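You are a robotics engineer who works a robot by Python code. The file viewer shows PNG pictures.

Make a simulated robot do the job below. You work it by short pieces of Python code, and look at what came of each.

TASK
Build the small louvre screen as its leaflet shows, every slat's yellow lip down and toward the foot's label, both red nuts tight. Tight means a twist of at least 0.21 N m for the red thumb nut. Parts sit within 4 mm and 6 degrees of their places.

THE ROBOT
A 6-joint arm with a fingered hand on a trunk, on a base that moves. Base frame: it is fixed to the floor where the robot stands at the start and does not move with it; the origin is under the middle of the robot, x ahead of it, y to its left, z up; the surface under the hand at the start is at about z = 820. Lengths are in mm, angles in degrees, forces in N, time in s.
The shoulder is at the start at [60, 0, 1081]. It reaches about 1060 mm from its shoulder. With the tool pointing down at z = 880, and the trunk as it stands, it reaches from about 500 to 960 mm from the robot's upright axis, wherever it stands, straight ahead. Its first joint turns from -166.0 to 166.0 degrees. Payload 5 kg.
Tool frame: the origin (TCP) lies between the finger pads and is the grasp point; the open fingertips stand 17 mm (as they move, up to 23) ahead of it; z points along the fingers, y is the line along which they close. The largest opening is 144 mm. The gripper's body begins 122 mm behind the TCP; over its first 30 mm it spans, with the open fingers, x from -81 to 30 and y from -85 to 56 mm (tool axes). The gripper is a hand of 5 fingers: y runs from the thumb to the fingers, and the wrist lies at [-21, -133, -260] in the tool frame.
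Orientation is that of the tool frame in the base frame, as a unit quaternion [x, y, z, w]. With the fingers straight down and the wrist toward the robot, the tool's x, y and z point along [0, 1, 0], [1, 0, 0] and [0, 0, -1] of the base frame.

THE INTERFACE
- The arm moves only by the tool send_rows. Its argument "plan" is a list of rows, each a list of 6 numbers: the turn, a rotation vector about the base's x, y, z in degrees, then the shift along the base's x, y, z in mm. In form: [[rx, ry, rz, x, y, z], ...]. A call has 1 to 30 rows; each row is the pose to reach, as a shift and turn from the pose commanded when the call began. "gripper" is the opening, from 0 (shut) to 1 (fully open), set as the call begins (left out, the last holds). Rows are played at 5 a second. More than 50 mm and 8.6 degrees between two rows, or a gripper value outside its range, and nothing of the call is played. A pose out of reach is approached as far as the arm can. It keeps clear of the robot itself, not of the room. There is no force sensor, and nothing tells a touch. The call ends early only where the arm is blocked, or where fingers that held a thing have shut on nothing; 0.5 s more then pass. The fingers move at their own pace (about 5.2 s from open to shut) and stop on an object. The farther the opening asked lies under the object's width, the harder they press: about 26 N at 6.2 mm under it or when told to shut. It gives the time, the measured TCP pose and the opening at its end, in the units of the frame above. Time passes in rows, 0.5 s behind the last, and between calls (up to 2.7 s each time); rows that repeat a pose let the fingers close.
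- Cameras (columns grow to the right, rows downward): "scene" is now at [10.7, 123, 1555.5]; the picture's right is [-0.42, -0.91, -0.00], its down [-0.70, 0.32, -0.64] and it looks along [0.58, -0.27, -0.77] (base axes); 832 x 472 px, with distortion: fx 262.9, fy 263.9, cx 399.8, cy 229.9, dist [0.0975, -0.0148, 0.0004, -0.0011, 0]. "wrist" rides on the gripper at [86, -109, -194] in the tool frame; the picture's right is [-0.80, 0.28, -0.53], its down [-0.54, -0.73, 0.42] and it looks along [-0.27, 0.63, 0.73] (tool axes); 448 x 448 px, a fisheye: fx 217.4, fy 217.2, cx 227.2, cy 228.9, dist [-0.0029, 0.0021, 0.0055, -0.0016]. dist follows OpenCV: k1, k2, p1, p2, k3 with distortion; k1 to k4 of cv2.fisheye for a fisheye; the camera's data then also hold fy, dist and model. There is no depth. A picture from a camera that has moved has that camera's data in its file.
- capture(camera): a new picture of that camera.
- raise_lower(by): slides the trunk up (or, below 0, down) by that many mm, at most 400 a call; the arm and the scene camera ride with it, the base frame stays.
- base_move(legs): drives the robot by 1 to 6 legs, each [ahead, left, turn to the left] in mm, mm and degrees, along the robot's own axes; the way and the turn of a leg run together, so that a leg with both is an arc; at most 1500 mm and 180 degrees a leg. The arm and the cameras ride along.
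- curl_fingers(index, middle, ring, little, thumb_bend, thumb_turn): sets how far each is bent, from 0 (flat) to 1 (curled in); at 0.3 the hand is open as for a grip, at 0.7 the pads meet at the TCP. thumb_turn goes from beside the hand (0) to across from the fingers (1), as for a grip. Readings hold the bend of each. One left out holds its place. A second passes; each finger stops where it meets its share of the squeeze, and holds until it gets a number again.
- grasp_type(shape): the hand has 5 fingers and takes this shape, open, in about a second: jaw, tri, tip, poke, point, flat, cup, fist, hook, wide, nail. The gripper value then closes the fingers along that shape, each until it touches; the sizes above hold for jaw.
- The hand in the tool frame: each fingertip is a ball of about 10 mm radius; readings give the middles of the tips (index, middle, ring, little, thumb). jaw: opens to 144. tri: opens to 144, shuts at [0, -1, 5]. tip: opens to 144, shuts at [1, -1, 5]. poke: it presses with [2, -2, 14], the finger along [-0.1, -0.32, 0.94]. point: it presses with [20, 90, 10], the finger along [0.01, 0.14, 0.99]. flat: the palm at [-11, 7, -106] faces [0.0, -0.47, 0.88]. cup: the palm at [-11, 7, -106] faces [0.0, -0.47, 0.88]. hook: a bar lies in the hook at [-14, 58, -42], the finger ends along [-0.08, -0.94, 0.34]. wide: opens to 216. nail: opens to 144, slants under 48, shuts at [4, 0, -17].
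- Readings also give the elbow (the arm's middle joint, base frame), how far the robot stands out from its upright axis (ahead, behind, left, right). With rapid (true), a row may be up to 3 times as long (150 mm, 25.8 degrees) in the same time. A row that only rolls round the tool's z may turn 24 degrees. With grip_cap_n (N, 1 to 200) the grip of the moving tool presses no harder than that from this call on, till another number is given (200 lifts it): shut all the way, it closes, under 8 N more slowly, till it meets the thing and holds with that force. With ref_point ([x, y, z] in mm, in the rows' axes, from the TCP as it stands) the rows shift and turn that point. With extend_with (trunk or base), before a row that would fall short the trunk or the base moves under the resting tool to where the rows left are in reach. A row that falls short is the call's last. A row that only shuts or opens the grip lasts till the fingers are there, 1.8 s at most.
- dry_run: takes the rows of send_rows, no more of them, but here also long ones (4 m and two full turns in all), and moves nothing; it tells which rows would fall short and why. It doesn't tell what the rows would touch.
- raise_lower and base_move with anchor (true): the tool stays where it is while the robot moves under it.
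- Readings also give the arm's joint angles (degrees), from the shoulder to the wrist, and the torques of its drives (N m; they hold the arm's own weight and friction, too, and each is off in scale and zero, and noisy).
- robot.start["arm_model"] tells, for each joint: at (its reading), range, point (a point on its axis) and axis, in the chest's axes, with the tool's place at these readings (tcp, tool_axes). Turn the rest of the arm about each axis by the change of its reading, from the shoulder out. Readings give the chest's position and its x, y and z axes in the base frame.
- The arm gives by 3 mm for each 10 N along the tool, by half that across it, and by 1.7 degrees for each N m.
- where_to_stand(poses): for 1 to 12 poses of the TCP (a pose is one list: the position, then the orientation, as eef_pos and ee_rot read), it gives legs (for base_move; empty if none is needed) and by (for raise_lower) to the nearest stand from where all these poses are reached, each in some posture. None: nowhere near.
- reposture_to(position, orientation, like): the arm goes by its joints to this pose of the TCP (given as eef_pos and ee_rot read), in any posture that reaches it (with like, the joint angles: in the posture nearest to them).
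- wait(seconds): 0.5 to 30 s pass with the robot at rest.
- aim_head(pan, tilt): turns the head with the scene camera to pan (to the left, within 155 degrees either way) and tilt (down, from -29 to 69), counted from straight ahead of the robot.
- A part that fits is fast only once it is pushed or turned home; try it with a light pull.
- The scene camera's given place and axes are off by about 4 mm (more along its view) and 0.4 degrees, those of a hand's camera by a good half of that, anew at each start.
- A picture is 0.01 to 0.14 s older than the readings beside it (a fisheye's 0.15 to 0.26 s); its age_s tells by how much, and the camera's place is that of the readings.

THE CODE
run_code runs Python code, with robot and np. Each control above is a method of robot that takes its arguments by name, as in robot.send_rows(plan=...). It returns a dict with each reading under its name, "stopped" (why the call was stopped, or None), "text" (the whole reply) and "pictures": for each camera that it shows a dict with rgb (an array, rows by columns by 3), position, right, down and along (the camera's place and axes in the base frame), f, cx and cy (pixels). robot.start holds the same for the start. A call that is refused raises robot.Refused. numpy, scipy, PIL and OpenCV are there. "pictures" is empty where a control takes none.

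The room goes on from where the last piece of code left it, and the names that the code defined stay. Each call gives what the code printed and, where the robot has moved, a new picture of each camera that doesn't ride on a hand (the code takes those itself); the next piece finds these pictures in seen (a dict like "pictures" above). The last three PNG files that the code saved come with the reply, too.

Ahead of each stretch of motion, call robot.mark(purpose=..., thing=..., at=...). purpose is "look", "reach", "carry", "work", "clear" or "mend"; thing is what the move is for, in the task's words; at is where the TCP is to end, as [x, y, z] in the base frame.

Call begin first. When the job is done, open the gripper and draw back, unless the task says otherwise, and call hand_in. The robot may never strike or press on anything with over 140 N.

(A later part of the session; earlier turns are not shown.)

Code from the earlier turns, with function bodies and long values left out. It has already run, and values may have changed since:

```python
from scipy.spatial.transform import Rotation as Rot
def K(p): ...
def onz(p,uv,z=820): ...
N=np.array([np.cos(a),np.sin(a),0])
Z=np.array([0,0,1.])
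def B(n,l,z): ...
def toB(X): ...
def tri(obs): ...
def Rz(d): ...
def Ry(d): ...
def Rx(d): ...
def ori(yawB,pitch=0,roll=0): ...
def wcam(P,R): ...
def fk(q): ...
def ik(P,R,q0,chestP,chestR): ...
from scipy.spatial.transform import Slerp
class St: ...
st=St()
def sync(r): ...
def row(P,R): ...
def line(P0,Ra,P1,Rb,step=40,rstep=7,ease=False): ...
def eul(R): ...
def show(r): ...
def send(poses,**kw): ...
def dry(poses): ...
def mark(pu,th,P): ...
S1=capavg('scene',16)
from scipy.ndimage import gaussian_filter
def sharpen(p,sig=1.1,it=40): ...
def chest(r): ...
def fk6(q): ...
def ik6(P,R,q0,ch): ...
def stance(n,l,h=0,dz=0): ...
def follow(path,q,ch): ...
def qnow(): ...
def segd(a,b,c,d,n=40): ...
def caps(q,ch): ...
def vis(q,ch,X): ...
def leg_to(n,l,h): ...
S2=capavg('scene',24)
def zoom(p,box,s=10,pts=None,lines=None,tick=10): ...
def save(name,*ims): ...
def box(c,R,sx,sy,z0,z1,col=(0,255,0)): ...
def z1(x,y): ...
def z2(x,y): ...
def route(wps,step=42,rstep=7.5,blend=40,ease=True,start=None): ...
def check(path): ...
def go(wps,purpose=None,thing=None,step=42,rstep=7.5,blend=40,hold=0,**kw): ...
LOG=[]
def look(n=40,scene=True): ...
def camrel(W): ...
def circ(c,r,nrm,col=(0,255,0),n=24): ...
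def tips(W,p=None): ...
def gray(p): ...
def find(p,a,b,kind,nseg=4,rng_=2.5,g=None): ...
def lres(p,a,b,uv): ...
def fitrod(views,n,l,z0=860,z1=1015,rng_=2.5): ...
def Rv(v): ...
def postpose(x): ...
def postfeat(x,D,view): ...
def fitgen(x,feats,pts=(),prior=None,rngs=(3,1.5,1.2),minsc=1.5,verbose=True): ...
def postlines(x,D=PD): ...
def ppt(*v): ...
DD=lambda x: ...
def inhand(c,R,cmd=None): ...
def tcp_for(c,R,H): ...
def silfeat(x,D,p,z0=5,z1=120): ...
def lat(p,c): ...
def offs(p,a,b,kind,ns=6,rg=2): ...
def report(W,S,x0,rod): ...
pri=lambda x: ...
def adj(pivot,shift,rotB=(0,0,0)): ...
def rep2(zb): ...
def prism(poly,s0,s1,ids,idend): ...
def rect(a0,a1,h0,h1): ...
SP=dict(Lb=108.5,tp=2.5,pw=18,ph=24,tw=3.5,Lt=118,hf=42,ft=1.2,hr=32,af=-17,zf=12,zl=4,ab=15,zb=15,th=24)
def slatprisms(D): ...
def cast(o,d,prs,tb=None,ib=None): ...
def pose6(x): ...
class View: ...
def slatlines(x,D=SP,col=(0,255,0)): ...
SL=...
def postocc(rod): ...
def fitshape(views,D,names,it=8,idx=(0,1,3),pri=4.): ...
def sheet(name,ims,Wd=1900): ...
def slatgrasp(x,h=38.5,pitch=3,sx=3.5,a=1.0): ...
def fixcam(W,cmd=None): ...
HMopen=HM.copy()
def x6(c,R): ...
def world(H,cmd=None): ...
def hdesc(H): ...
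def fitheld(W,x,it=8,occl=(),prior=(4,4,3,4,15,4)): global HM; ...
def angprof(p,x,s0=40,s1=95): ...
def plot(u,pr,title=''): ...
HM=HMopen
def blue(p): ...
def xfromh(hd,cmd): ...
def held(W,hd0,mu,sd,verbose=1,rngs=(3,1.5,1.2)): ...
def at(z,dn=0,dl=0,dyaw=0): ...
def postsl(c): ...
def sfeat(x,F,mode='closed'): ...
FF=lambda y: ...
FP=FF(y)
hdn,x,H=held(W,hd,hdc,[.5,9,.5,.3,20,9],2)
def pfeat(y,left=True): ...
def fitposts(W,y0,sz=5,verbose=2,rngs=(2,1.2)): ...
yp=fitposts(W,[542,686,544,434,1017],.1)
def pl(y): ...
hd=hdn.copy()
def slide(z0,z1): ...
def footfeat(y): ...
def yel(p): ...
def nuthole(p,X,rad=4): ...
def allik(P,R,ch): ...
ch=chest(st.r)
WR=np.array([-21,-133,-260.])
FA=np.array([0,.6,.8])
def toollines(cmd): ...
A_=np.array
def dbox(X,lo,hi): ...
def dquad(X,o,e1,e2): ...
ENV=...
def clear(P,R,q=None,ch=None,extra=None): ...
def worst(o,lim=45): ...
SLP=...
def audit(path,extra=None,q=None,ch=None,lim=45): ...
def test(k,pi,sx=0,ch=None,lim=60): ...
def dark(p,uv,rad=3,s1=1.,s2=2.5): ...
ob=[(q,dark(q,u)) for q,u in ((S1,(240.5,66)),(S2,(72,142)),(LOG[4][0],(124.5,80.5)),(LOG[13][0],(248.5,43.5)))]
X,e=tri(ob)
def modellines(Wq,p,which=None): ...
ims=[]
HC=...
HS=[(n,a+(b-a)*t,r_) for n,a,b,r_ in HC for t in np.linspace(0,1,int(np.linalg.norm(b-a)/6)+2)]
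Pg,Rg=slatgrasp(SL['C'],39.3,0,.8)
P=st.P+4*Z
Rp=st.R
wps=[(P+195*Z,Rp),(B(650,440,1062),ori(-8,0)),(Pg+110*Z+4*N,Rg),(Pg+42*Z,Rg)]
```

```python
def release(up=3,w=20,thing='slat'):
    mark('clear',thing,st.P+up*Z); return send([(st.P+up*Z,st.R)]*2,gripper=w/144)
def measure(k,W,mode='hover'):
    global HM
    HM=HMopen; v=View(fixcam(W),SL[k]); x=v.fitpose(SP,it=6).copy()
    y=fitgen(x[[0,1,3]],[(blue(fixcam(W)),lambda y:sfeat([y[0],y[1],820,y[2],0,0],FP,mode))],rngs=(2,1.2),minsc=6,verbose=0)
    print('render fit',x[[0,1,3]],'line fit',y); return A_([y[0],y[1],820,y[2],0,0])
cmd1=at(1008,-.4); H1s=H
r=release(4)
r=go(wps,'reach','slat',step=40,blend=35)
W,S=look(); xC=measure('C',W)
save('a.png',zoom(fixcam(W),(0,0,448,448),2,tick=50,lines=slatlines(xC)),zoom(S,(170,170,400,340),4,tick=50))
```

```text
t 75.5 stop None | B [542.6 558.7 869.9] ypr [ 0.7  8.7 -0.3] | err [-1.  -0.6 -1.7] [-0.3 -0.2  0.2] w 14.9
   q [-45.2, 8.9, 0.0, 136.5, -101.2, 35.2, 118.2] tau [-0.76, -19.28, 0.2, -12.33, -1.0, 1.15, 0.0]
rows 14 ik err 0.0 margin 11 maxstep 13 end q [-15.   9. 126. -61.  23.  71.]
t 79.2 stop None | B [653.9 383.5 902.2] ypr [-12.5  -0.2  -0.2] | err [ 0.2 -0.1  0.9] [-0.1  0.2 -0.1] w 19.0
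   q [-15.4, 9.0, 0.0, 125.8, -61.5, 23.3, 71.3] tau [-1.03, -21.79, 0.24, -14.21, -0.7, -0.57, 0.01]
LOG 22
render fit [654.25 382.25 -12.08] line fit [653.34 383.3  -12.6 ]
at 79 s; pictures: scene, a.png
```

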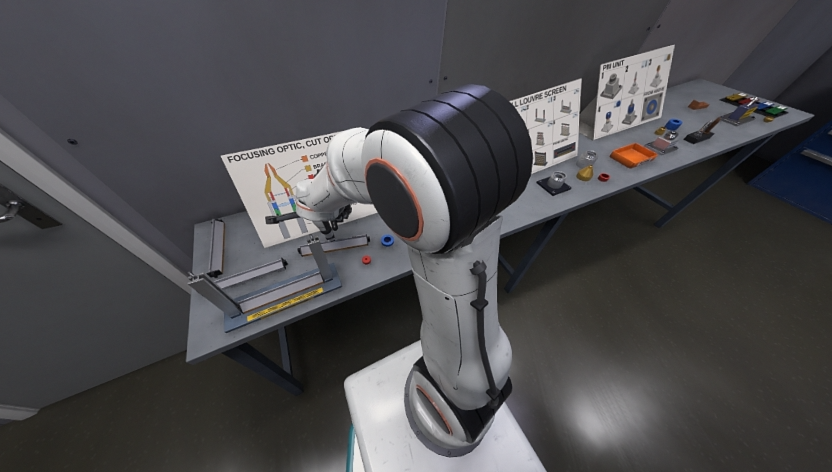

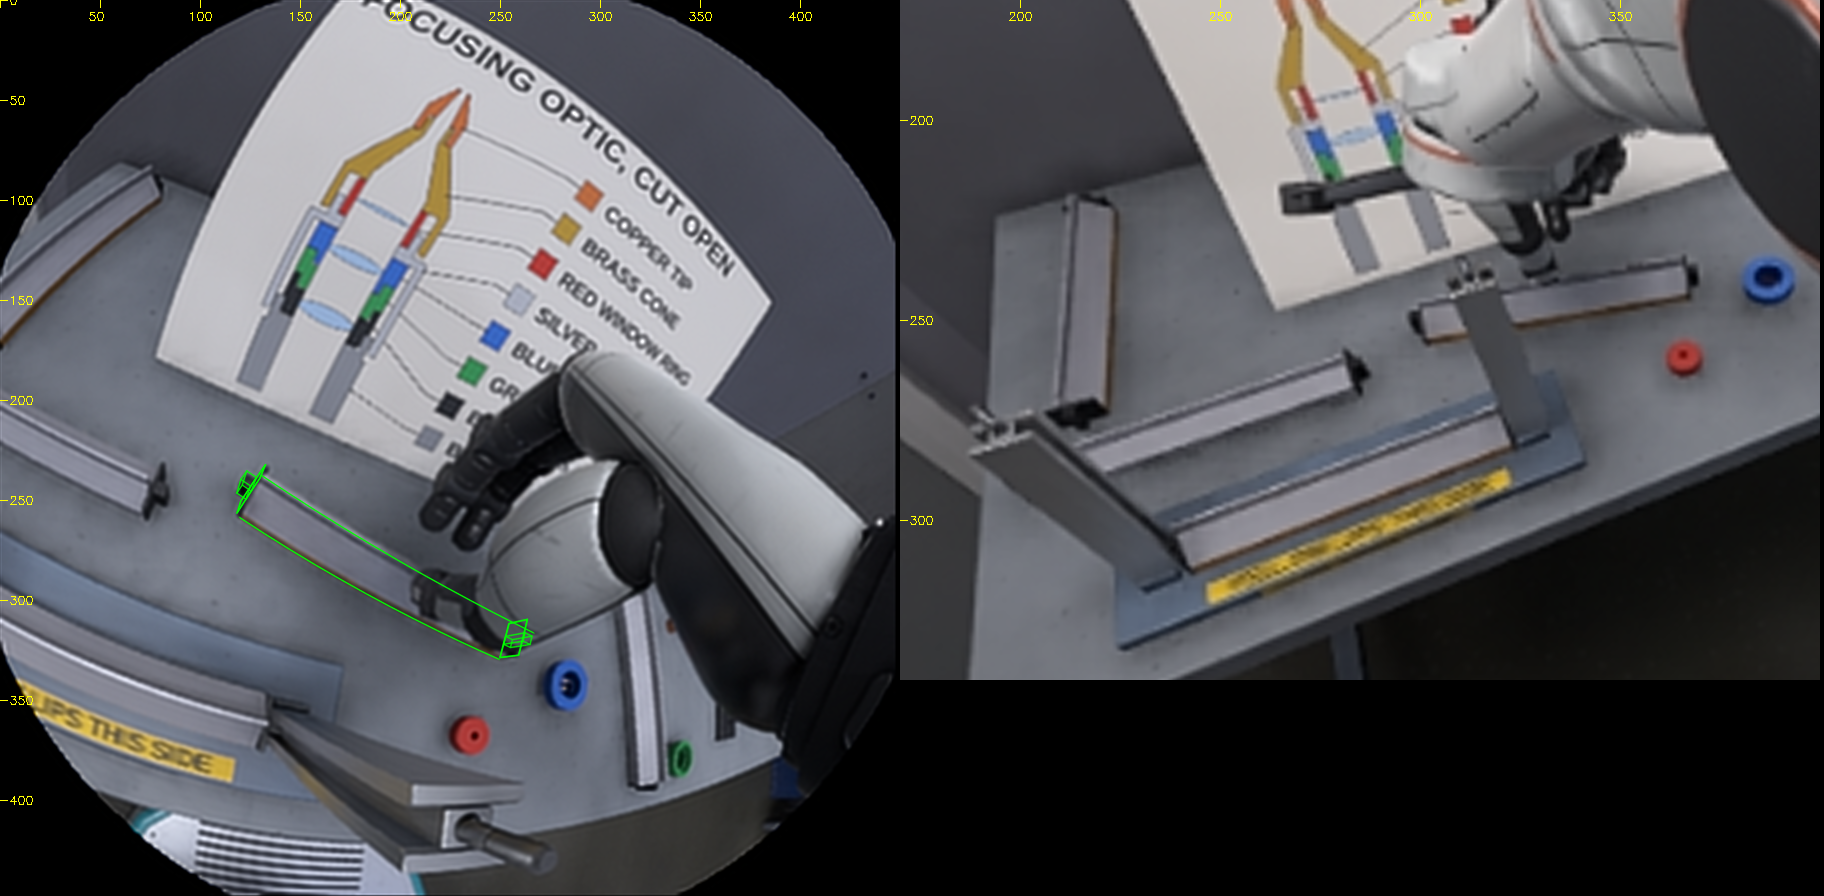

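```python
def pick(x,pitch,sx=.8,a=.7,dyaw=0,h=39.3):
    Pg,Rg=slatgrasp(x,h,pitch,sx,a); Rg=Rz(dyaw)@Rg
    go([(Pg,Rg)],'reach','slat',step=18)
    r=send([(Pg,Rg)]*5,gripper=0.0); print(r['fingertips'])
    W,S=look(scene=False); return W
Wcl=pick(xC,0)
hd0=A_([-1.8,.2,-2.4,0,8.4,0])
hdc,x,H=held(Wcl,hd0,hd0,[1,9,1,9,20,.1],2)
save('a.png',zoom(fixcam(Wcl),(0,0,448,448),2,tick=50),zoom(fixcam(Wcl),(110,200,300,340),5,lines=slatlines(x)))
```

```text
rows 4 ik err 0.0 margin 20 maxstep 6 end q [-15.  14. 127. -77.  20.  90.]
t 80.5 stop None | B [653.6 382.1 859.5] ypr [-12.5  -0.2  -0.2] | err [-0.6 -1.8  0.2] [-0.1  0.2  0.1] w 19.0
   q [-15.4, 14.1, 0.0, 126.8, -76.7, 20.1, 89.0] tau [-0.67, -23.19, 0.21, -12.69, -0.64, 0.06, -0.01]
t 82.7 stop None | B [653.2 384.3 861. ] ypr [-12.5  -0.   -0.1] | err [-1.   0.4  1.7] [-0.1  0.1  0.1] w 0.0
   q [-15.4, 14.0, 0.0, 126.8, -76.9, 20.2, 89.1] tau [-1.02, -22.15, 0.32, -12.74, -0.44, -0.1, -0.08]
[[12.2, 5.5, 5.6], [-10.8, 8.5, 4.2], [-35.6, -7.9, -92.4], [-51.4, -7.5, -98.6], [0.1, -9.9, 4.2]]
LOG 23
fit [-3.93 -0.9  -2.46  2.29  4.52 -0.01] 
 sd [0.37 0.16 0.42 0.09 0.9  0.15]
[[-0.0], [-0.0, -0.0, -0.0, 0.0, 0.0, 0.0], [-0.1, 0.1], [0.0, 0.0], [0.1, -0.1], [-0.2, -0.0, -0.0, 0.0, -0.0, -0.0]]
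 world [647.45 384.39 821.95 -10.3    4.52  -0.01]
at 83 s; pictures: scene, a.png
```

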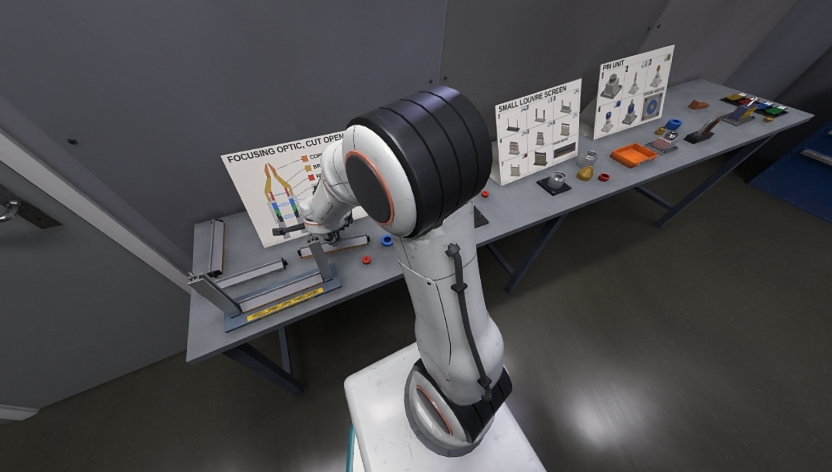

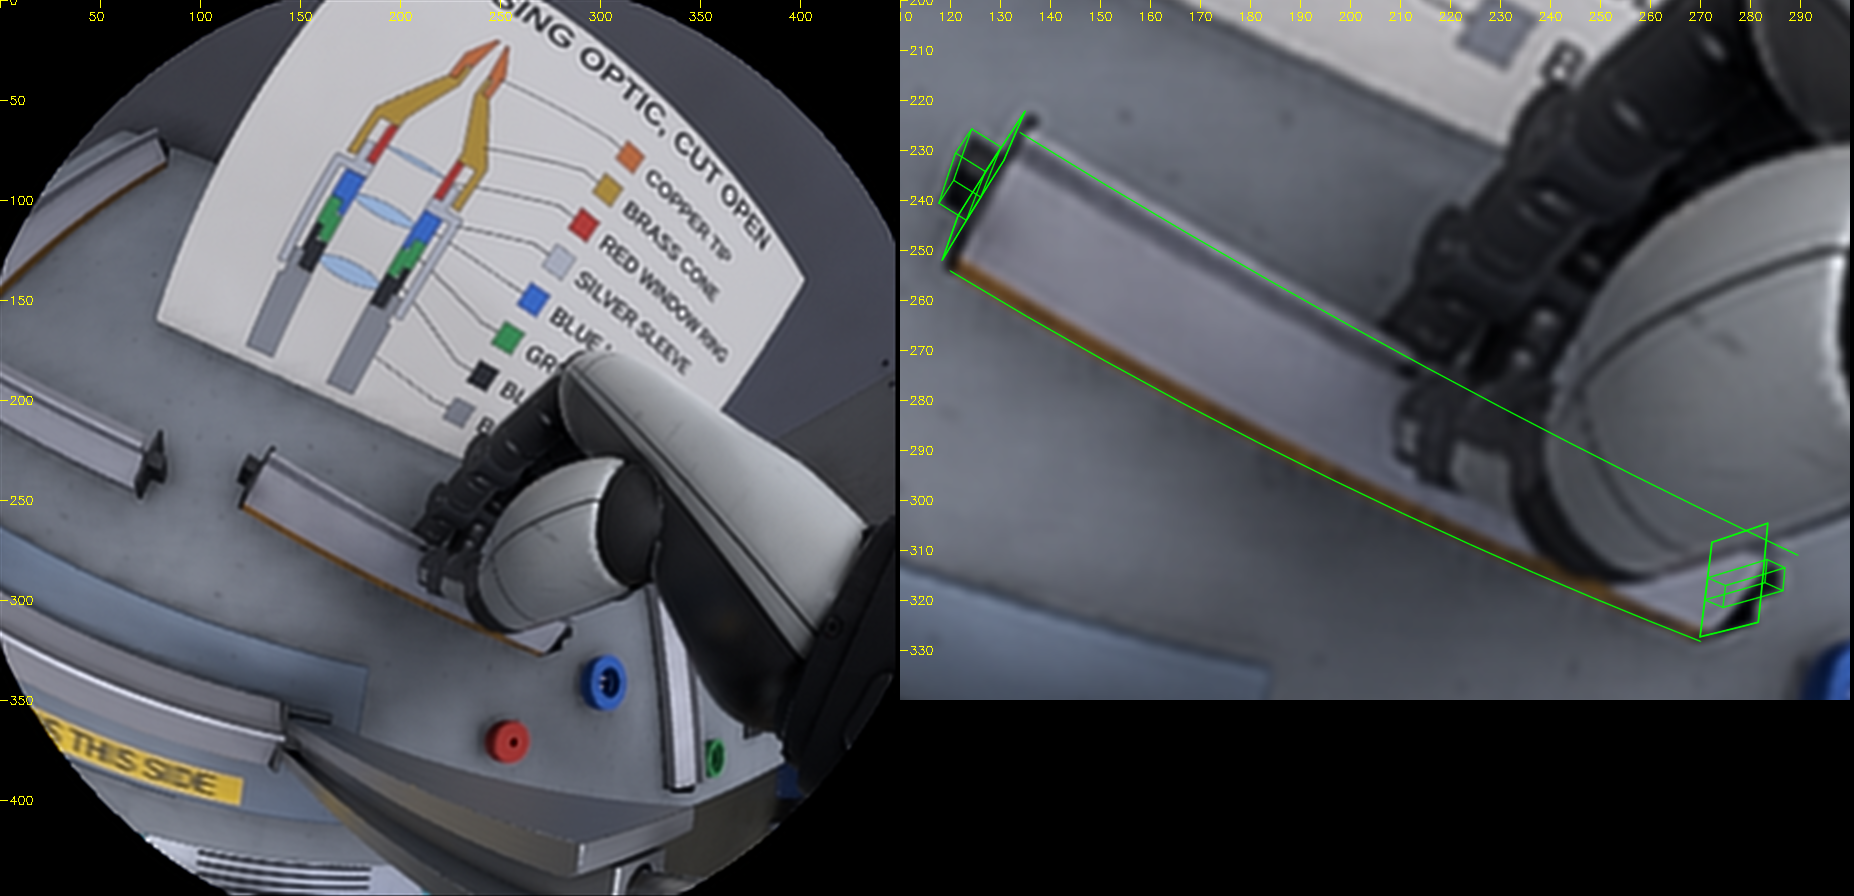

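```python
def held(W,hd0,mu,sd,verbose=1,rngs=(4,2.5,1.5,1.2)):
    mu=np.array(mu,float); sd=np.array(sd,float)
    hd=fitgen(hd0,[(blue(fixcam(W)),lambda h:sfeat(xfromh(h,W['cmd'])[0],FP))],prior=lambda h:.1*(h-mu)/sd,verbose=verbose,minsc=2,rngs=rngs)
    x,H=xfromh(hd,W['cmd']); print(' world',x); return hd,x,H
hdc,x,H=held(Wcl,hdc,hd0,[2,9,2,9,20,.1],2,rngs=(2.5,1.5,1.2))
TG=A_([542.2,559.6,1017,-.2,0,0])
wps=[(st.P+B(6,0,70),st.R),(st.P+B(0,25,235),st.R),at(1062,15,-15),at(1048)]
audit(route(wps,blend=30),(H,SLP))
```

```text
fit [-3.66 -0.89 -2.62  2.3   5.33 -0.04] 
 sd [0.24 0.16 0.41 0.1  0.45 0.15]
[[0.0, 0.1, 0.2, 0.2], [-0.2, -0.3, -0.3, -0.3], [0.0, 0.0, 0.0, 0.1, 0.1, 0.1], [-0.1, 0.2], [0.0, 0.0], [0.0, -0.1], [-0.1, -0.0, -0.0, 0.0, -0.0, -0.0]]
 world [647.23 384.42 821.83 -10.3    5.33  -0.04]
rows 11 ik 0.0 margin 21 end [-44. -10. 120. -57.  55.  56.] {'postR': (31, 'load', 0.97), 'rodR': (8, 'load', 0.97), 'postL': (31, 'load', 0.97), 'rodL': (9, 'load', 0.97)}
at 83 s; pictures: none, as the robot has not moved
```

```python
def overposts(hdc,sy=.4):
    global W,S,H,hd,yp
    W,S=look(); p=fixcam(W)
    hd,x,H=held(W,hdc,hdc,[.7,9,.7,sy,20,9],2,rngs=(2.5,1.5,1.2))
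    yp=fitposts(W,[542,684.5,541.7,435.3,1017],.1,2)
    ls=slatlines(x)+pl(yp)
    save('a.png',zoom(p,(80,200,310,370),4,lines=ls),zoom(S,(160,210,350,340),4))
r=go(wps,'carry','slat',step=34,blend=30)
overposts(hdc)
```

```text
rows 14 ik err 0.0 margin 21 maxstep 13 end q [-44. -10. 120. -57.  55.  56.]
t 85.9 stop None | B [ 545.   560.3 1085.4] ypr [-2.7  5.6 -0. ] | err [-0.6 -0.  -0.6] [-0.3 -0.3 -0.2] w 0.0
   q [-44.9, -10.2, 0.0, 120.2, -57.6, 55.0, 56.8] tau [-0.15, -16.0, 0.37, -17.85, -1.71, -1.33, 0.01]
LOG 24
fit [-3.07 -0.78 -3.21  2.21  6.68 -0.67] 
 sd [0.49 0.31 0.86 0.26 0.68 0.5 ]
[[0.0, 0.1, 0.1, 0.2], [-0.2, -0.3, -0.2, -0.2], [0.2, 0.1, 0.0, 0.0, 0.0, 0.0], [-0.2, 0.2], [0.0, -0.2], [0.1, -0.1], [0.1, 0.0, -0.1, -0.0, 0.0, -0.0]]
 world [ 542.02  559.31 1047.48   -0.29    1.35   -0.62]
fit [ 539.96  686.42  538.98  438.85 1016.95] 
 sd [0.2  0.24 0.22 0.56 0.16]
[[-0.3, 0.0, 0.4], [-0.3, -0.1, 0.4], [0.1, 0.1], [-0.3, -0.1, 0.5], [0.1, 0.1, 0.2], [-0.9, -0.0]]
at 86 s; pictures: scene, a.png
```

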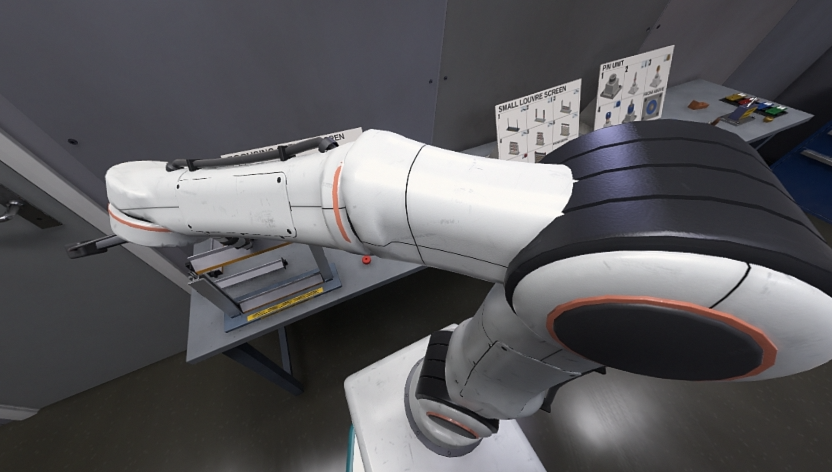

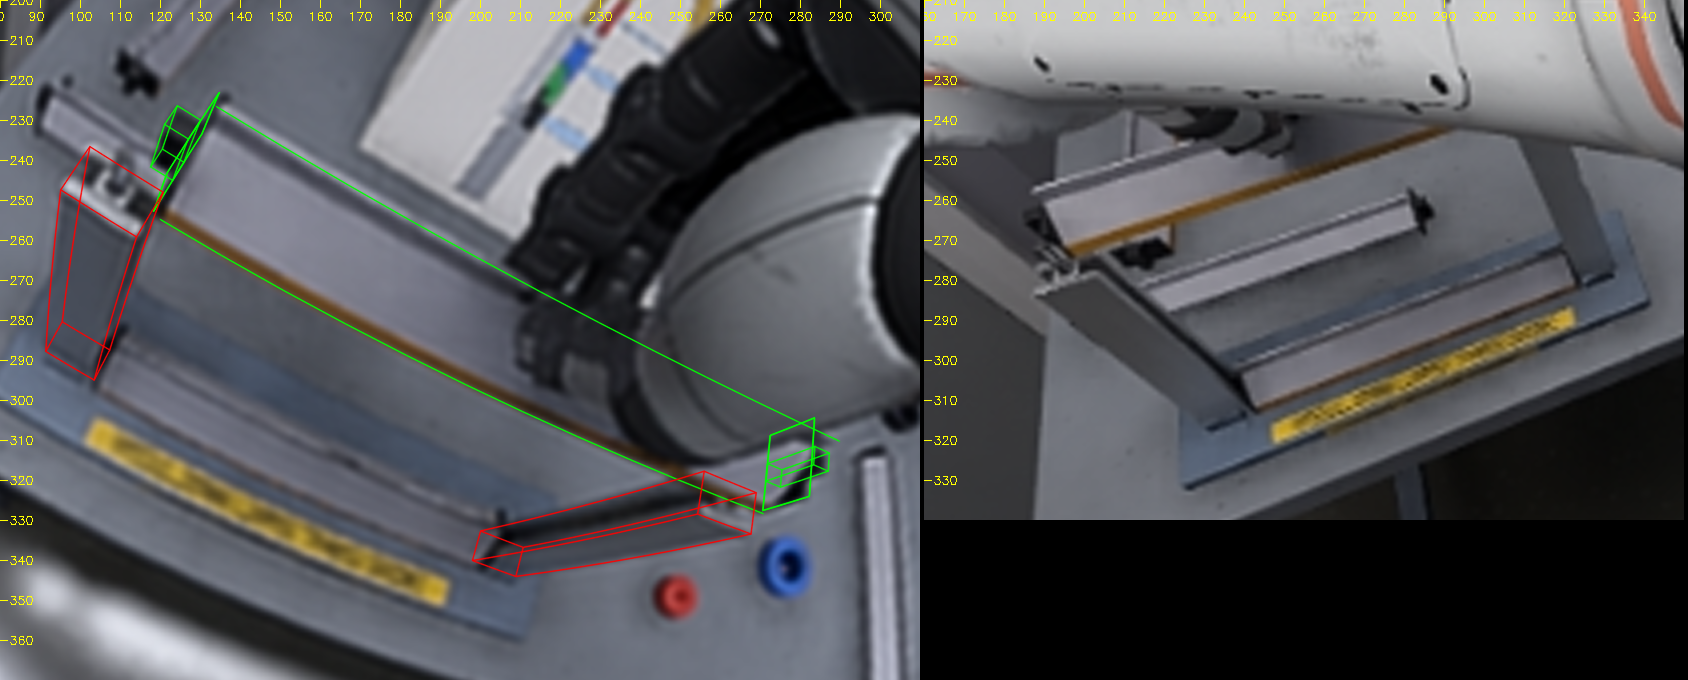

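```python
def retarget():
    global TG
    TG=A_([(yp[0]+yp[2])/2+.4,(yp[1]+yp[3])/2-.5,1017,-np.degrees((yp[0]-yp[2])/251),0,0]); x=x6(*world(H)); print('target',TG,'offset',(x-TG)[[0,1,3,4,5]])
retarget()
r=go([at(1022)],'carry','slat',step=14)
overposts(hd); retarget()
```

```text
target [ 539.87  562.14 1017.     -0.22    0.      0.  ] offset [ 2.15 -2.83 -0.06  1.35 -0.62]
rows 3 ik err 0.0 margin 23 maxstep 4 end q [-45. -10. 124. -60.  50.  64.]
t 87.1 stop None | B [ 541.5  562.6 1059.9] ypr [-2.7  6.5  1. ] | err [-1.  -0.1 -0.7] [ 0.   0.1 -0.1] w 0.0
   q [-45.4, -9.8, 0.0, 123.8, -60.3, 50.8, 63.9] tau [-0.42, -16.55, 0.41, -17.15, -1.66, -1.11, -0.04]
LOG 25
fit [-2.66 -0.8  -3.46  0.38  8.04 -1.8 ] 
 sd [0.51 0.35 0.87 0.31 0.73 0.55]
[[0.1, 0.1, 0.1, 0.2], [-0.3, -0.3, -0.3, -0.2], [0.1, 0.1, 0.0, 0.0, 0.1, 0.1], [-0.2, 0.2], [-0.1, -0.0], [0.0, -0.1], [0.1, -0.0, -0.0, -0.5, 0.0, -0.0]]
 world [ 539.44  561.57 1021.82   -2.03    1.38   -0.92]
fit [ 541.44  683.6   542.87  431.39 1017.  ] 
 sd [0.17 0.15 0.46 0.77 0.15]
[[-0.3, 0.1, 0.1], [-0.0, -0.0, 0.0], [-0.6, -0.1, 0.3], [-0.1, 0.1, 0.3], [0.0, 0.0]]
target [ 542.56  556.99 1017.      0.33    0.      0.  ] offset [-3.12  4.58 -2.35  1.38 -0.92]
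at 87 s; pictures: scene, a.png
```

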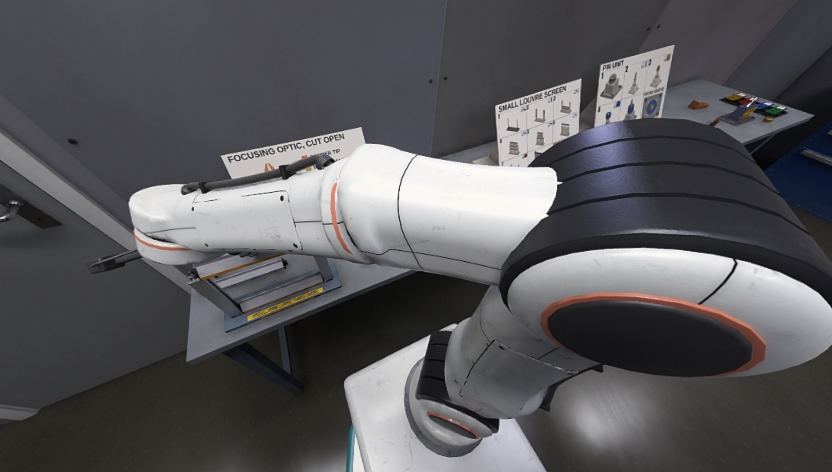

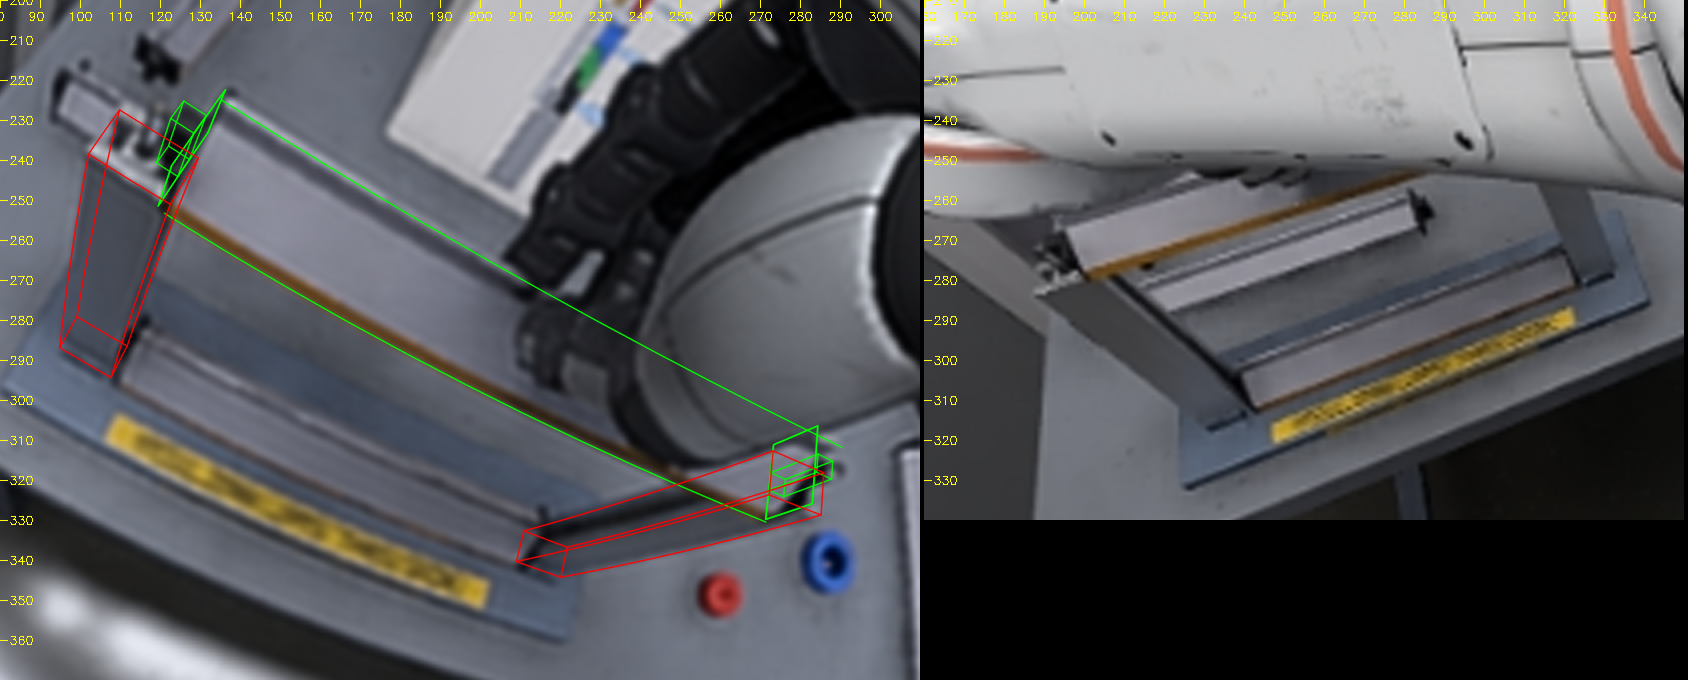

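```python
Wa,Sa=LOG[24]; Wb,Sb=LOG[25]
def ana(a,b):
    q=dict(a); ga=a['rgb'].mean(2); gb=b['rgb'].mean(2); q['rgb']=(255*np.clip(np.stack([ga,gb,gb],-1)/200,0,1)**.6).astype(np.uint8); return q
print(Wa['r']['fingertips'],Wb['r']['fingertips'],Wa['r']['bend'],Wb['r']['bend'])
save('a.png',zoom(ana(Wa,Wb),(110,170,330,340),7))
save('b.png',zoom(Wb,(95,210,155,275),9),zoom(Wb,(245,290,305,355),9),zoom(Sb,(180,250,240,300),11))
def lipfit(Sq,x,s0=-60):
    def ff(y):
        c,R=pose6([y[0],y[1],x[2],y[2],x[4],0]); f=lambda *v: c+R@A_(v); af=FP['af']; wg=lambda t,s_: f(-1.2+(af+1.2)*t,s_,29-20*t)
        return [(wg(1,s0),wg(1,100),'dn',6),(wg(.35,FP['Lb']),wg(.8,FP['Lb']),'edge',2)]
    return fitgen([x[0]-2,x[1]+3,x[3]],[(blue(Sq),ff)],rngs=(3,2,1.2),verbose=0)
def postLfit(Sq):
    ff=lambda y:[(B(y[0]-9,y[1]+11,1017),B(y[0]-9,y[1]-5,1017),'up',2),(B(y[0]-9,y[1]+14,980),B(y[0]-9,y[1]+14,900),'edge',3),(B(y[0],y[1]-14,985),B(y[0],y[1]-14,900),'dip',3)]
    return fitgen([541,688.5],[(Sq,ff)],rngs=(2,1.2),verbose=0)
for i,z in ((18,1050),(19,1020.6),(20,1007.6),(24,1047.5),(25,1021.8)):
    Sq=LOG[i][1]; print(i,'scene slat',lipfit(Sq,[542,560,z,-.3,0,0],-20 if i<21 else -50),'left post',postLfit(Sq))
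```

```text
[[12.2, 5.5, 5.6], [-10.8, 8.5, 4.2], [-34.2, -7.0, -93.0], [-52.9, -6.8, -100.0], [0.1, -9.9, 4.2]] [[13.4, 7.3, 6.3], [-12.9, 7.8, 5.1], [-35.9, -6.2, -92.6], [-52.9, -6.8, -100.0], [-0.4, -9.8, 3.5]] [0.7, 0.7, 1.0, 1.0, 0.7, 1.0] [0.7, 0.71, 1.0, 1.0, 0.7, 1.0]
18 scene slat [538.9  560.72  -0.08] left post [537.97 686.8 ]
19 scene slat [539.45 560.72   0.26] left post [537.92 686.68]
20 scene slat [539.28 560.8    0.84] left post [537.8  686.74]
24 scene slat [538.37 561.17   0.59] left post [537.8  686.64]
25 scene slat [536.87 565.34  -1.49] left post [537.87 686.7 ]
at 87 s; pictures: a.png, b.png
```

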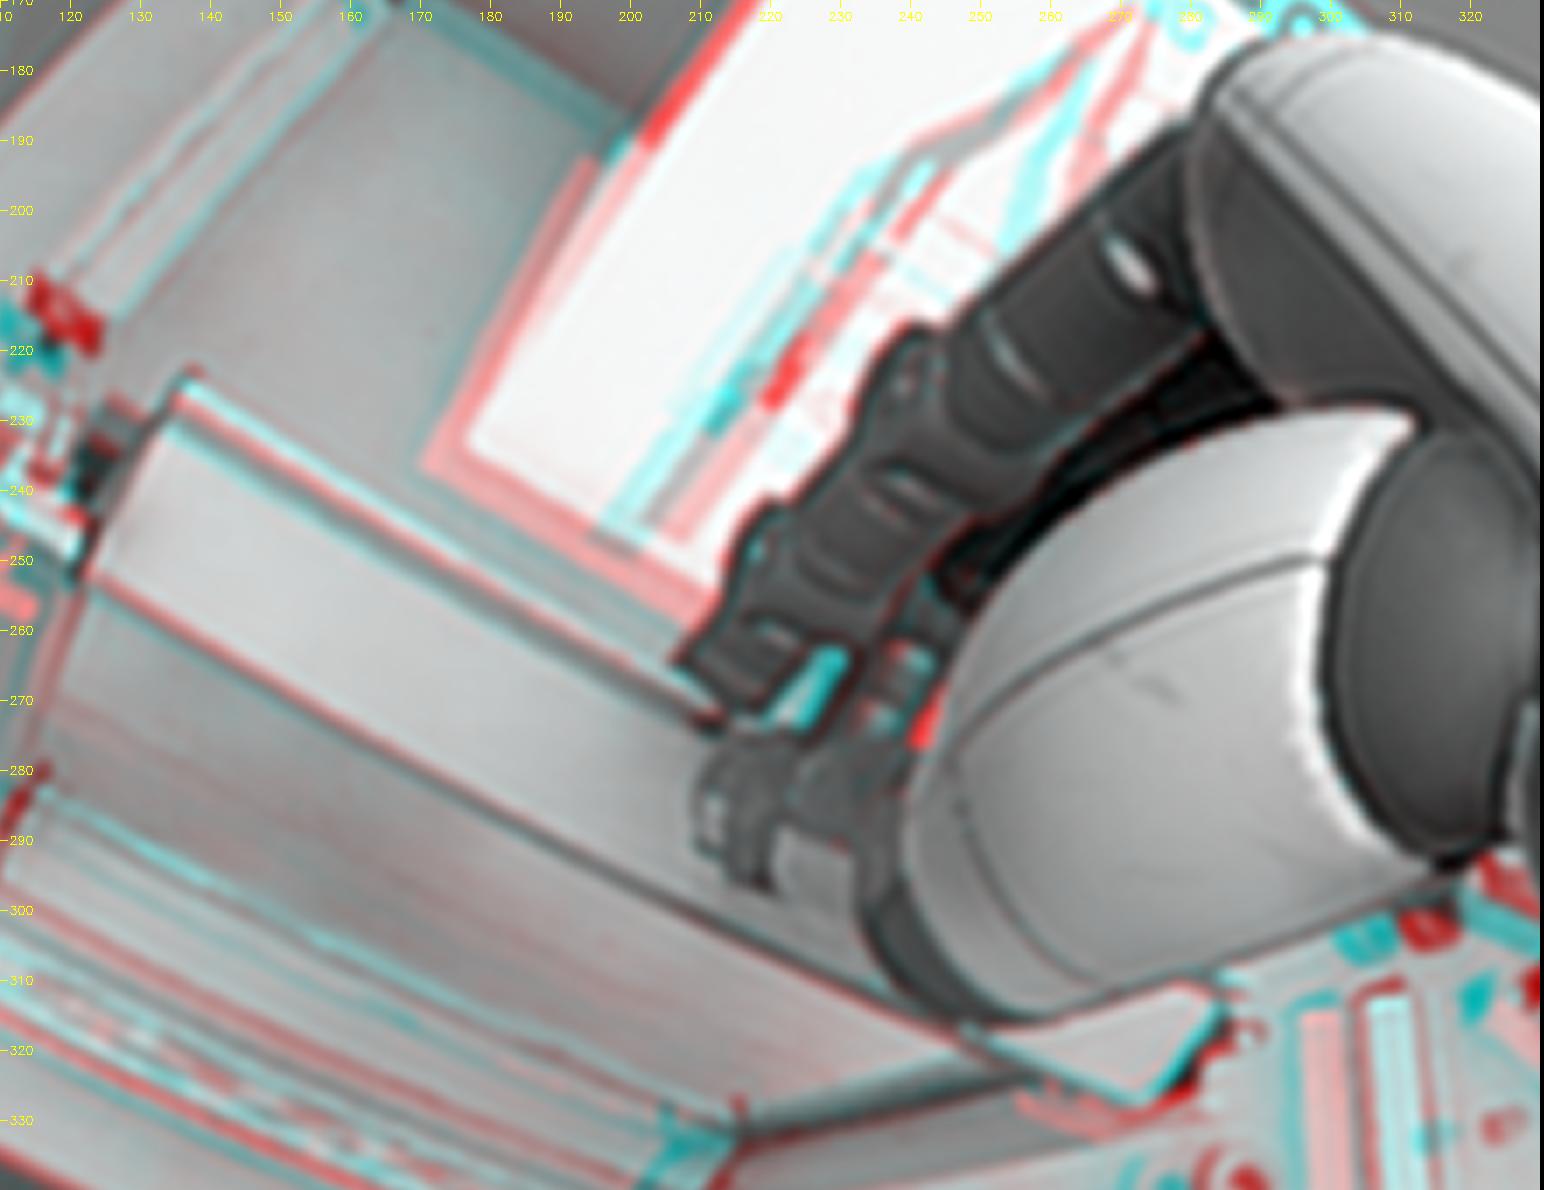

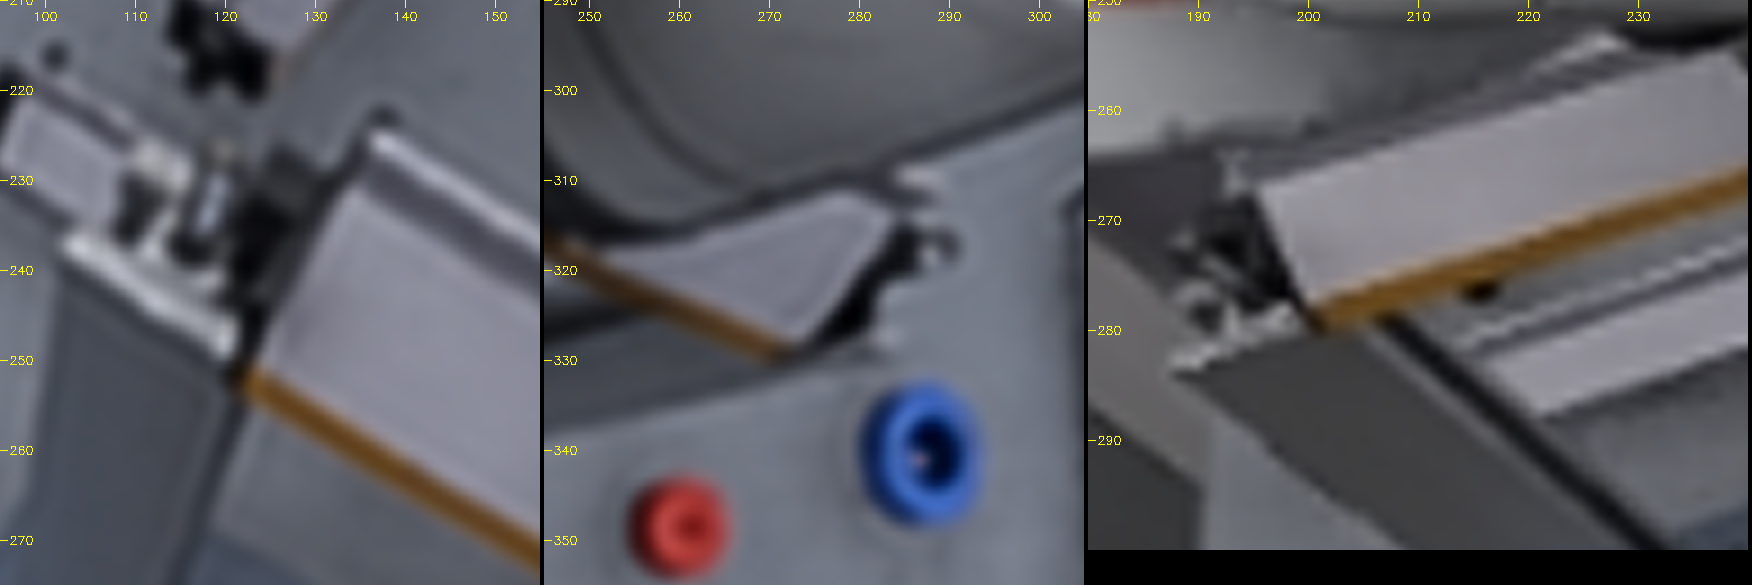

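```python
overposts(hd,2); retarget()
print(W['age_s'],'scene slat',lipfit(S,[542,560,1021.8,-.3,0,0],-50),postLfit(S))
save('b.png',zoom(ana(Wb,W),(90,190,310,350),6))
```

```text
LOG 26
fit [-2.13 -0.49 -4.39  0.04  8.68 -2.39] 
 sd [0.58 0.41 1.   0.38 0.82 0.64]
[[0.1, 0.1, 0.1, 0.2], [-0.3, -0.3, -0.3, -0.2], [0.1, 0.1, 0.0, 0.0, 0.0, 0.0], [-0.2, 0.2], [-0.1, 0.0], [0.0, -0.0], [0.1, 0.0, -0.1, -0.0, 0.0, -0.0]]
 world [ 539.68  561.56 1020.98   -2.35    2.03   -1.46]
fit [ 541.44  683.61  542.85  431.41 1017.  ] 
 sd [0.17 0.15 0.46 0.77 0.15]
[[-0.3, 0.1, 0.1], [-0.0, -0.0, 0.0], [-0.6, -0.1, 0.3], [-0.1, 0.1, 0.3], [0.0, 0.0]]
target [ 542.55  557.01 1017.      0.32    0.      0.  ] offset [-2.87  4.55 -2.68  2.03 -1.46]
0.202 scene slat [536.87 565.34  -1.49] [537.87 686.71]
at 87 s; pictures: a.png, b.png
```

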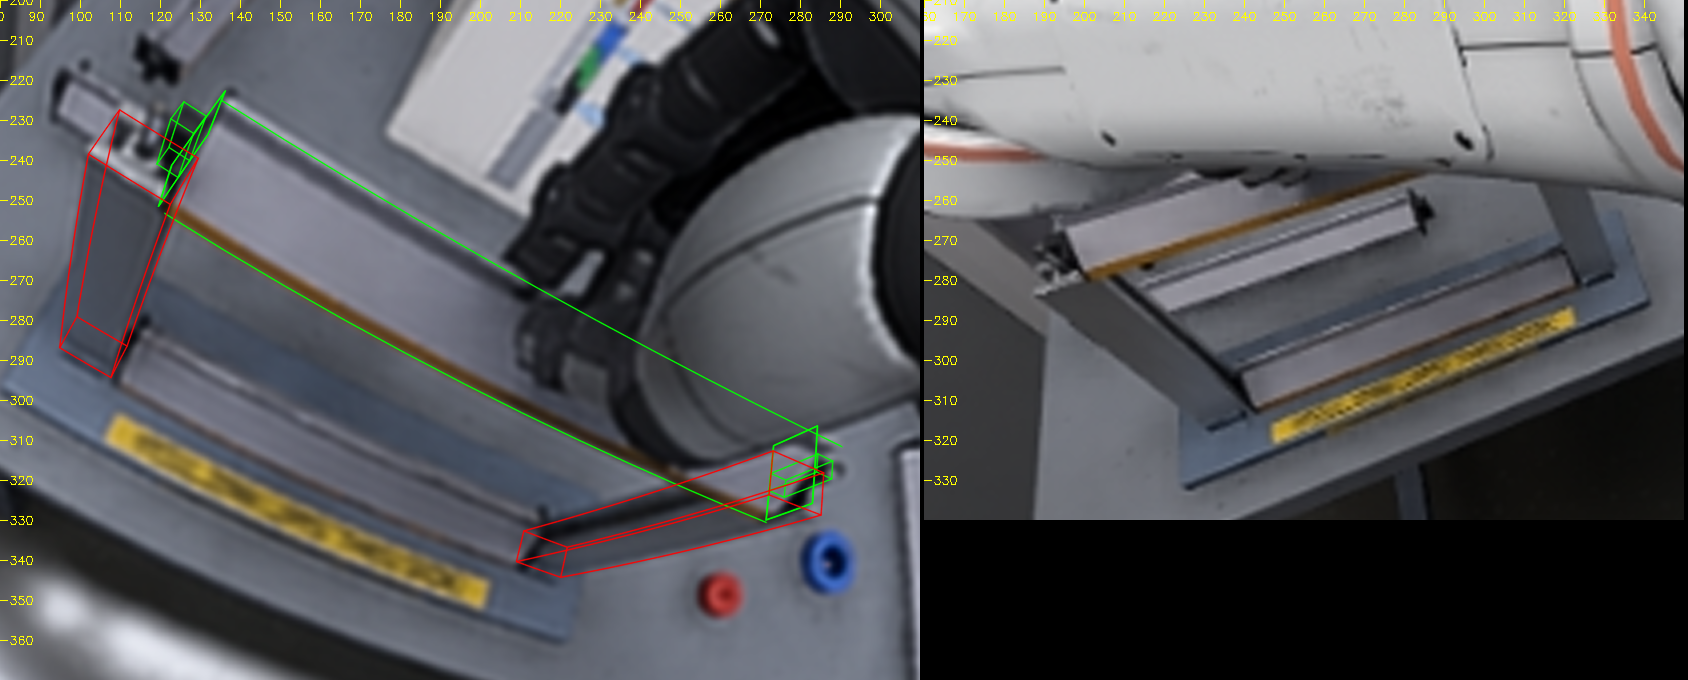

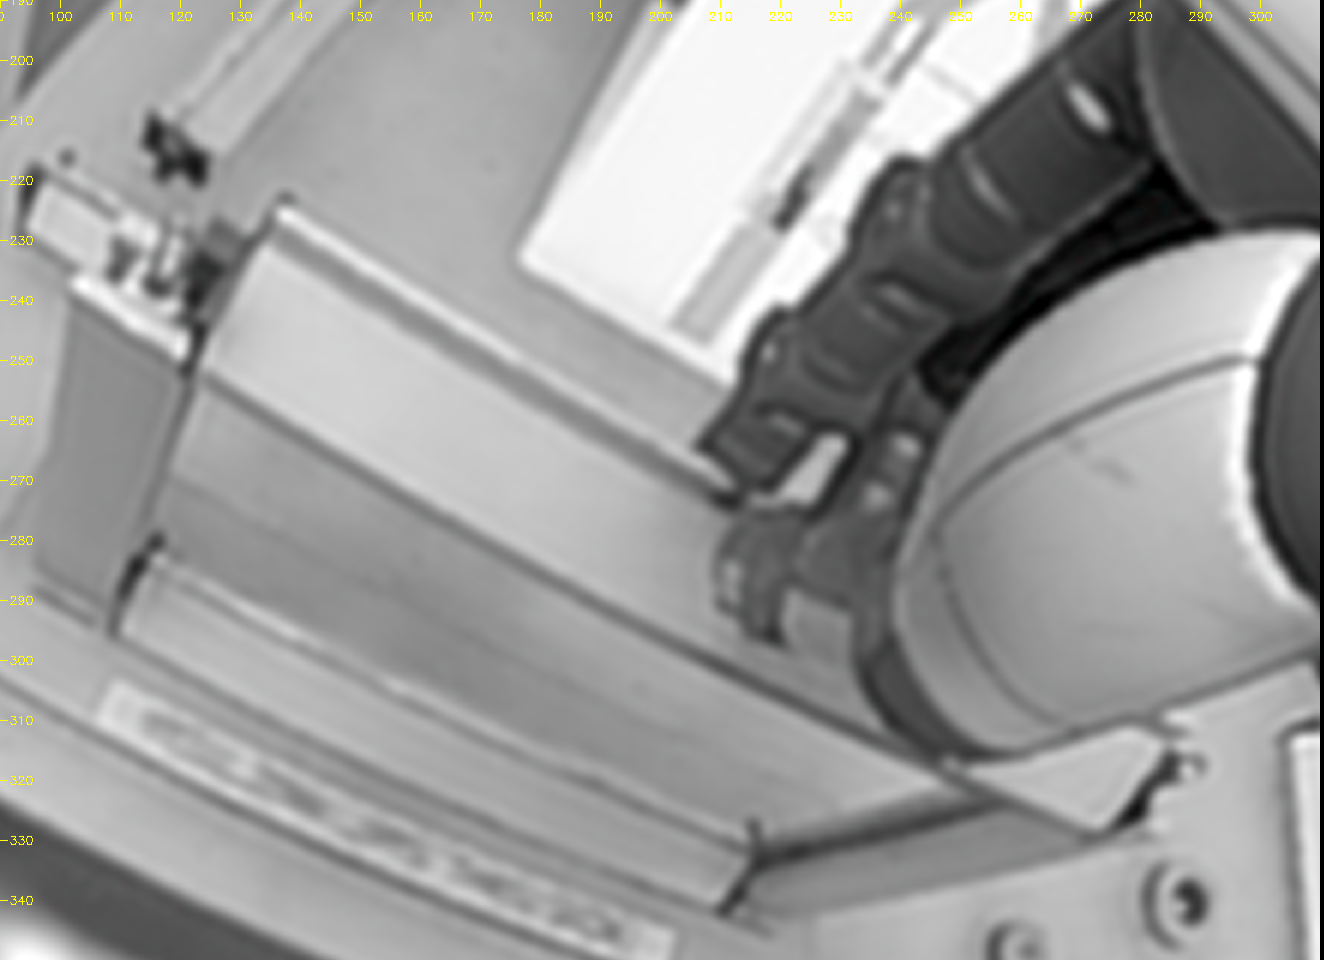

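```python
PL0=A_([541.4,685.2])
def scal(Sq):
    d=PL0-postLfit(Sq); q=dict(Sq); q['position']=Sq['position']+B(*d,0); return q
def sfeatS(x,s0):
    c,R=pose6(x); f=lambda *v: c+R@A_(v); af=FP['af']; wg=lambda t,s_: f(-1.2+(af+1.2)*t,s_,29-20*t)
    return [(wg(1,s0),wg(1,100),'dn',6),(wg(.35,FP['Lb']),wg(.8,FP['Lb']),'edge',2)]
def held2(W,Sq,hd0,mu,sd,s0=-50,verbose=1):
    mu=A_(mu,float); sd=A_(sd,float); g=lambda h:xfromh(h,W['cmd'])[0]
    def wf(h):
        f=sfeat(g(h),FP); return [(a,b,k,1 if i in(0,1,3,5) else n) for i,(a,b,k,n) in enumerate(f)]
    h=fitgen(hd0,[(blue(fixcam(W)),wf),(blue(scal(Sq)),lambda h:sfeatS(g(h),s0))],prior=lambda h:.1*(h-mu)/sd,verbose=verbose,minsc=2,rngs=(3,2,1.2))
    x,H=xfromh(h,W['cmd']); print(' world',x); return h,x,H
h1=A_([-1.8,.2,-2.4,-.3,8.4,0])
for i in (18,19,20): held2(*LOG[i],h1,h1,[1,9,.6,2,9,2],-10)
for i in (24,26): hh=held2(*LOG[i],hdc,hdc,[1,9,.6,2,9,2],-50,2)
print('seated slat by scene',lipfit(scal(S),[543,557,832,0,0,0],-90))
```

```text
fit [-1.44  0.23 -3.06 -0.87  8.91 -0.53] 
 sd [0.39 0.25 0.44 0.18 0.99 0.3 ]
 world [ 542.98  559.73 1049.26   -0.56    0.31   -0.49]
fit [-1.71  0.28 -2.8  -0.83  8.3  -0.49] 
 sd [0.37 0.26 0.46 0.18 0.85 0.32]
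 world [ 542.91  559.39 1020.63   -0.32   -0.23   -0.35]
fit [-1.79  0.35 -2.68 -0.91  8.33 -0.72] 
 sd [0.4  0.29 0.51 0.2  0.91 0.36]
 world [ 542.39  559.33 1007.74   -0.41   -0.2    -0.55]
fit [-3.04 -0.51 -3.41  2.11  6.61 -0.87] 
 sd [0.42 0.31 0.6  0.2  0.86 0.39]
[[0.2], [-0.1], [0.2, 0.1, 0.1, 0.1, 0.0, 0.0], [-0.1], [0.0, -0.1], [-0.0], [-0.0, -0.3, -0.1, -0.1, -0.2, -0.2], [0.3, 0.3], [0.1, 0.0, -0.1, -0.0, 0.0, -0.0]]
 world [ 542.11  559.46 1047.29   -0.39    1.28   -0.82]
fit [-3.96 -1.29 -1.28  1.02  6.35 -0.57] 
 sd [0.43 0.29 0.62 0.21 0.82 0.39]
[[0.1], [-0.4], [0.1, 0.1, 0.0, 0.0, 0.0, 0.0], [-0.1], [-0.1, 0.0], [-0.1], [-0.0, -0.1, -0.0, -0.0, -0.1, -0.1], [0.3, 0.4], [-0.0, -0.0, 0.2, -0.1, 0.0, -0.0]]
 world [ 538.94  561.79 1023.81   -1.42   -0.31    0.24]
seated slat by scene [544.41 559.93   0.22]
at 87 s; pictures: none, as the robot has not moved
```

```python
def route(wps,step=42,rstep=7.5,blend=40,ease=True,start=None):
    wps=[start or (st.P,st.R)]+list(wps)
    dens=[wps[0]]
    for (a,Ra),(b,Rb) in zip(wps[:-1],wps[1:]): dens+=line(a,Ra,b,Rb,step/20,rstep/20)
    P=np.array([d[0] for d in dens]); Q=Rot.from_matrix([d[1] for d in dens]).as_quat()
    for i in range(1,len(Q)):
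        if Q[i]@Q[i-1]<0: Q[i]*=-1
    w=int(blend/(step/20)); P2=P.copy(); Q2=Q.copy()
    for i in range(len(P)):
        k=min(w,i,len(P)-1-i); P2[i]=P[i-k:i+k+1].mean(0); Q2[i]=Q[i-k:i+k+1].mean(0)
    Rr=Rot.from_quat(Q2)
    c=np.r_[0,np.cumsum(np.maximum(np.linalg.norm(np.diff(P2,axis=0),axis=1)/step,np.degrees((Rr[1:]*Rr[:-1].inv()).magnitude())/rstep)+1e-9)]
    n=max(3,int(np.ceil(c[-1]+1.95))); v=np.ones(n); v[0]=.6; v[-2]=.45; v[-1]=.02
    t=np.minimum(np.cumsum(v)/v.sum()*c[-1],c[-1]); sl=Slerp(c,Rr)
    return [(np.array([np.interp(x,c,P2[:,j]) for j in range(3)]),sl(x).as_matrix()) for x in t]
q=fixcam(LOG[22][0]); print('post top corners',toB(onz(q,[(206,392.5),(206.5,402.5),(201,426),(202,435),(260,392),(260.5,400),(221,406),(221.5,423)],1017)))
piv=world(H)[0]+20*Z
r=go([adj(piv,B(2.8,-3.2,0),(-.9,0,.5))],'carry','slat',step=14)
W,S=look()
hh=held2(W,S,hdc,hdc,[1,9,.6,2,9,2],-50,2); yp=fitposts(W,[541.4,685,541.7,434,1017],.1,2)
print('scene slat',lipfit(S,[542,560,1021.8,-.3,0,0],-50))
save('a.png',zoom(ana(LOG[26][0],W),(90,190,310,350),6))
```

```text
post top corners [[ 550.15  448.19 1017.  ]
 [ 545.9   447.43 1017.  ]
 [ 535.52  448.49 1017.  ]
 [ 531.36  447.58 1017.  ]
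 [ 550.08  421.44 1017.  ]
 [ 546.09  420.67 1017.  ]
 [ 544.35  440.82 1017.  ]
 [ 536.5   439.61 1017.  ]]
rows 3 ik err 0.0 margin 23 maxstep 1 end q [-45.  -9. 124. -61.  50.  63.]
t 88.0 stop None | B [ 544.4  561.2 1059.9] ypr [-2.1  6.5 -0.4] | err [-0.9  1.3 -0.6] [-0.4  0.2 -0.2] w 0.0
   q [-45.1, -9.3, 0.0, 123.3, -60.6, 51.3, 62.3] tau [-1.07, -16.22, 0.23, -17.26, -1.69, -1.01, -0.01]
LOG 27
fit [-3.6  -1.22 -1.95  1.34  6.9   0.2 ] 
 sd [0.34 0.25 0.45 0.16 0.73 0.3 ]
[[0.1], [-0.4], [0.1, 0.1, 0.0, -0.0, -0.0, 0.0], [-0.1], [-0.1, -0.1], [0.0], [0.2, 0.2, 0.1, 0.0, -0.0, -0.1], [0.0, 0.1], [0.0, -0.0, 0.1, -0.0, 0.0, 0.0]]
 world [ 541.85  558.81 1023.18   -0.6     0.22    0.07]
fit [ 541.18  682.76  541.38  433.16 1016.94] 
 sd [0.18 0.15 0.24 0.61 0.16]
[[-0.3, 0.1, 0.2], [0.0, -0.0, -0.0], [0.2, 0.0], [-0.5, -0.3, 0.4], [0.1, 0.2, 0.2], [-0.5, -0.1]]
scene slat [540.08 561.2   -0.1 ]
at 88 s; pictures: scene, a.png
```

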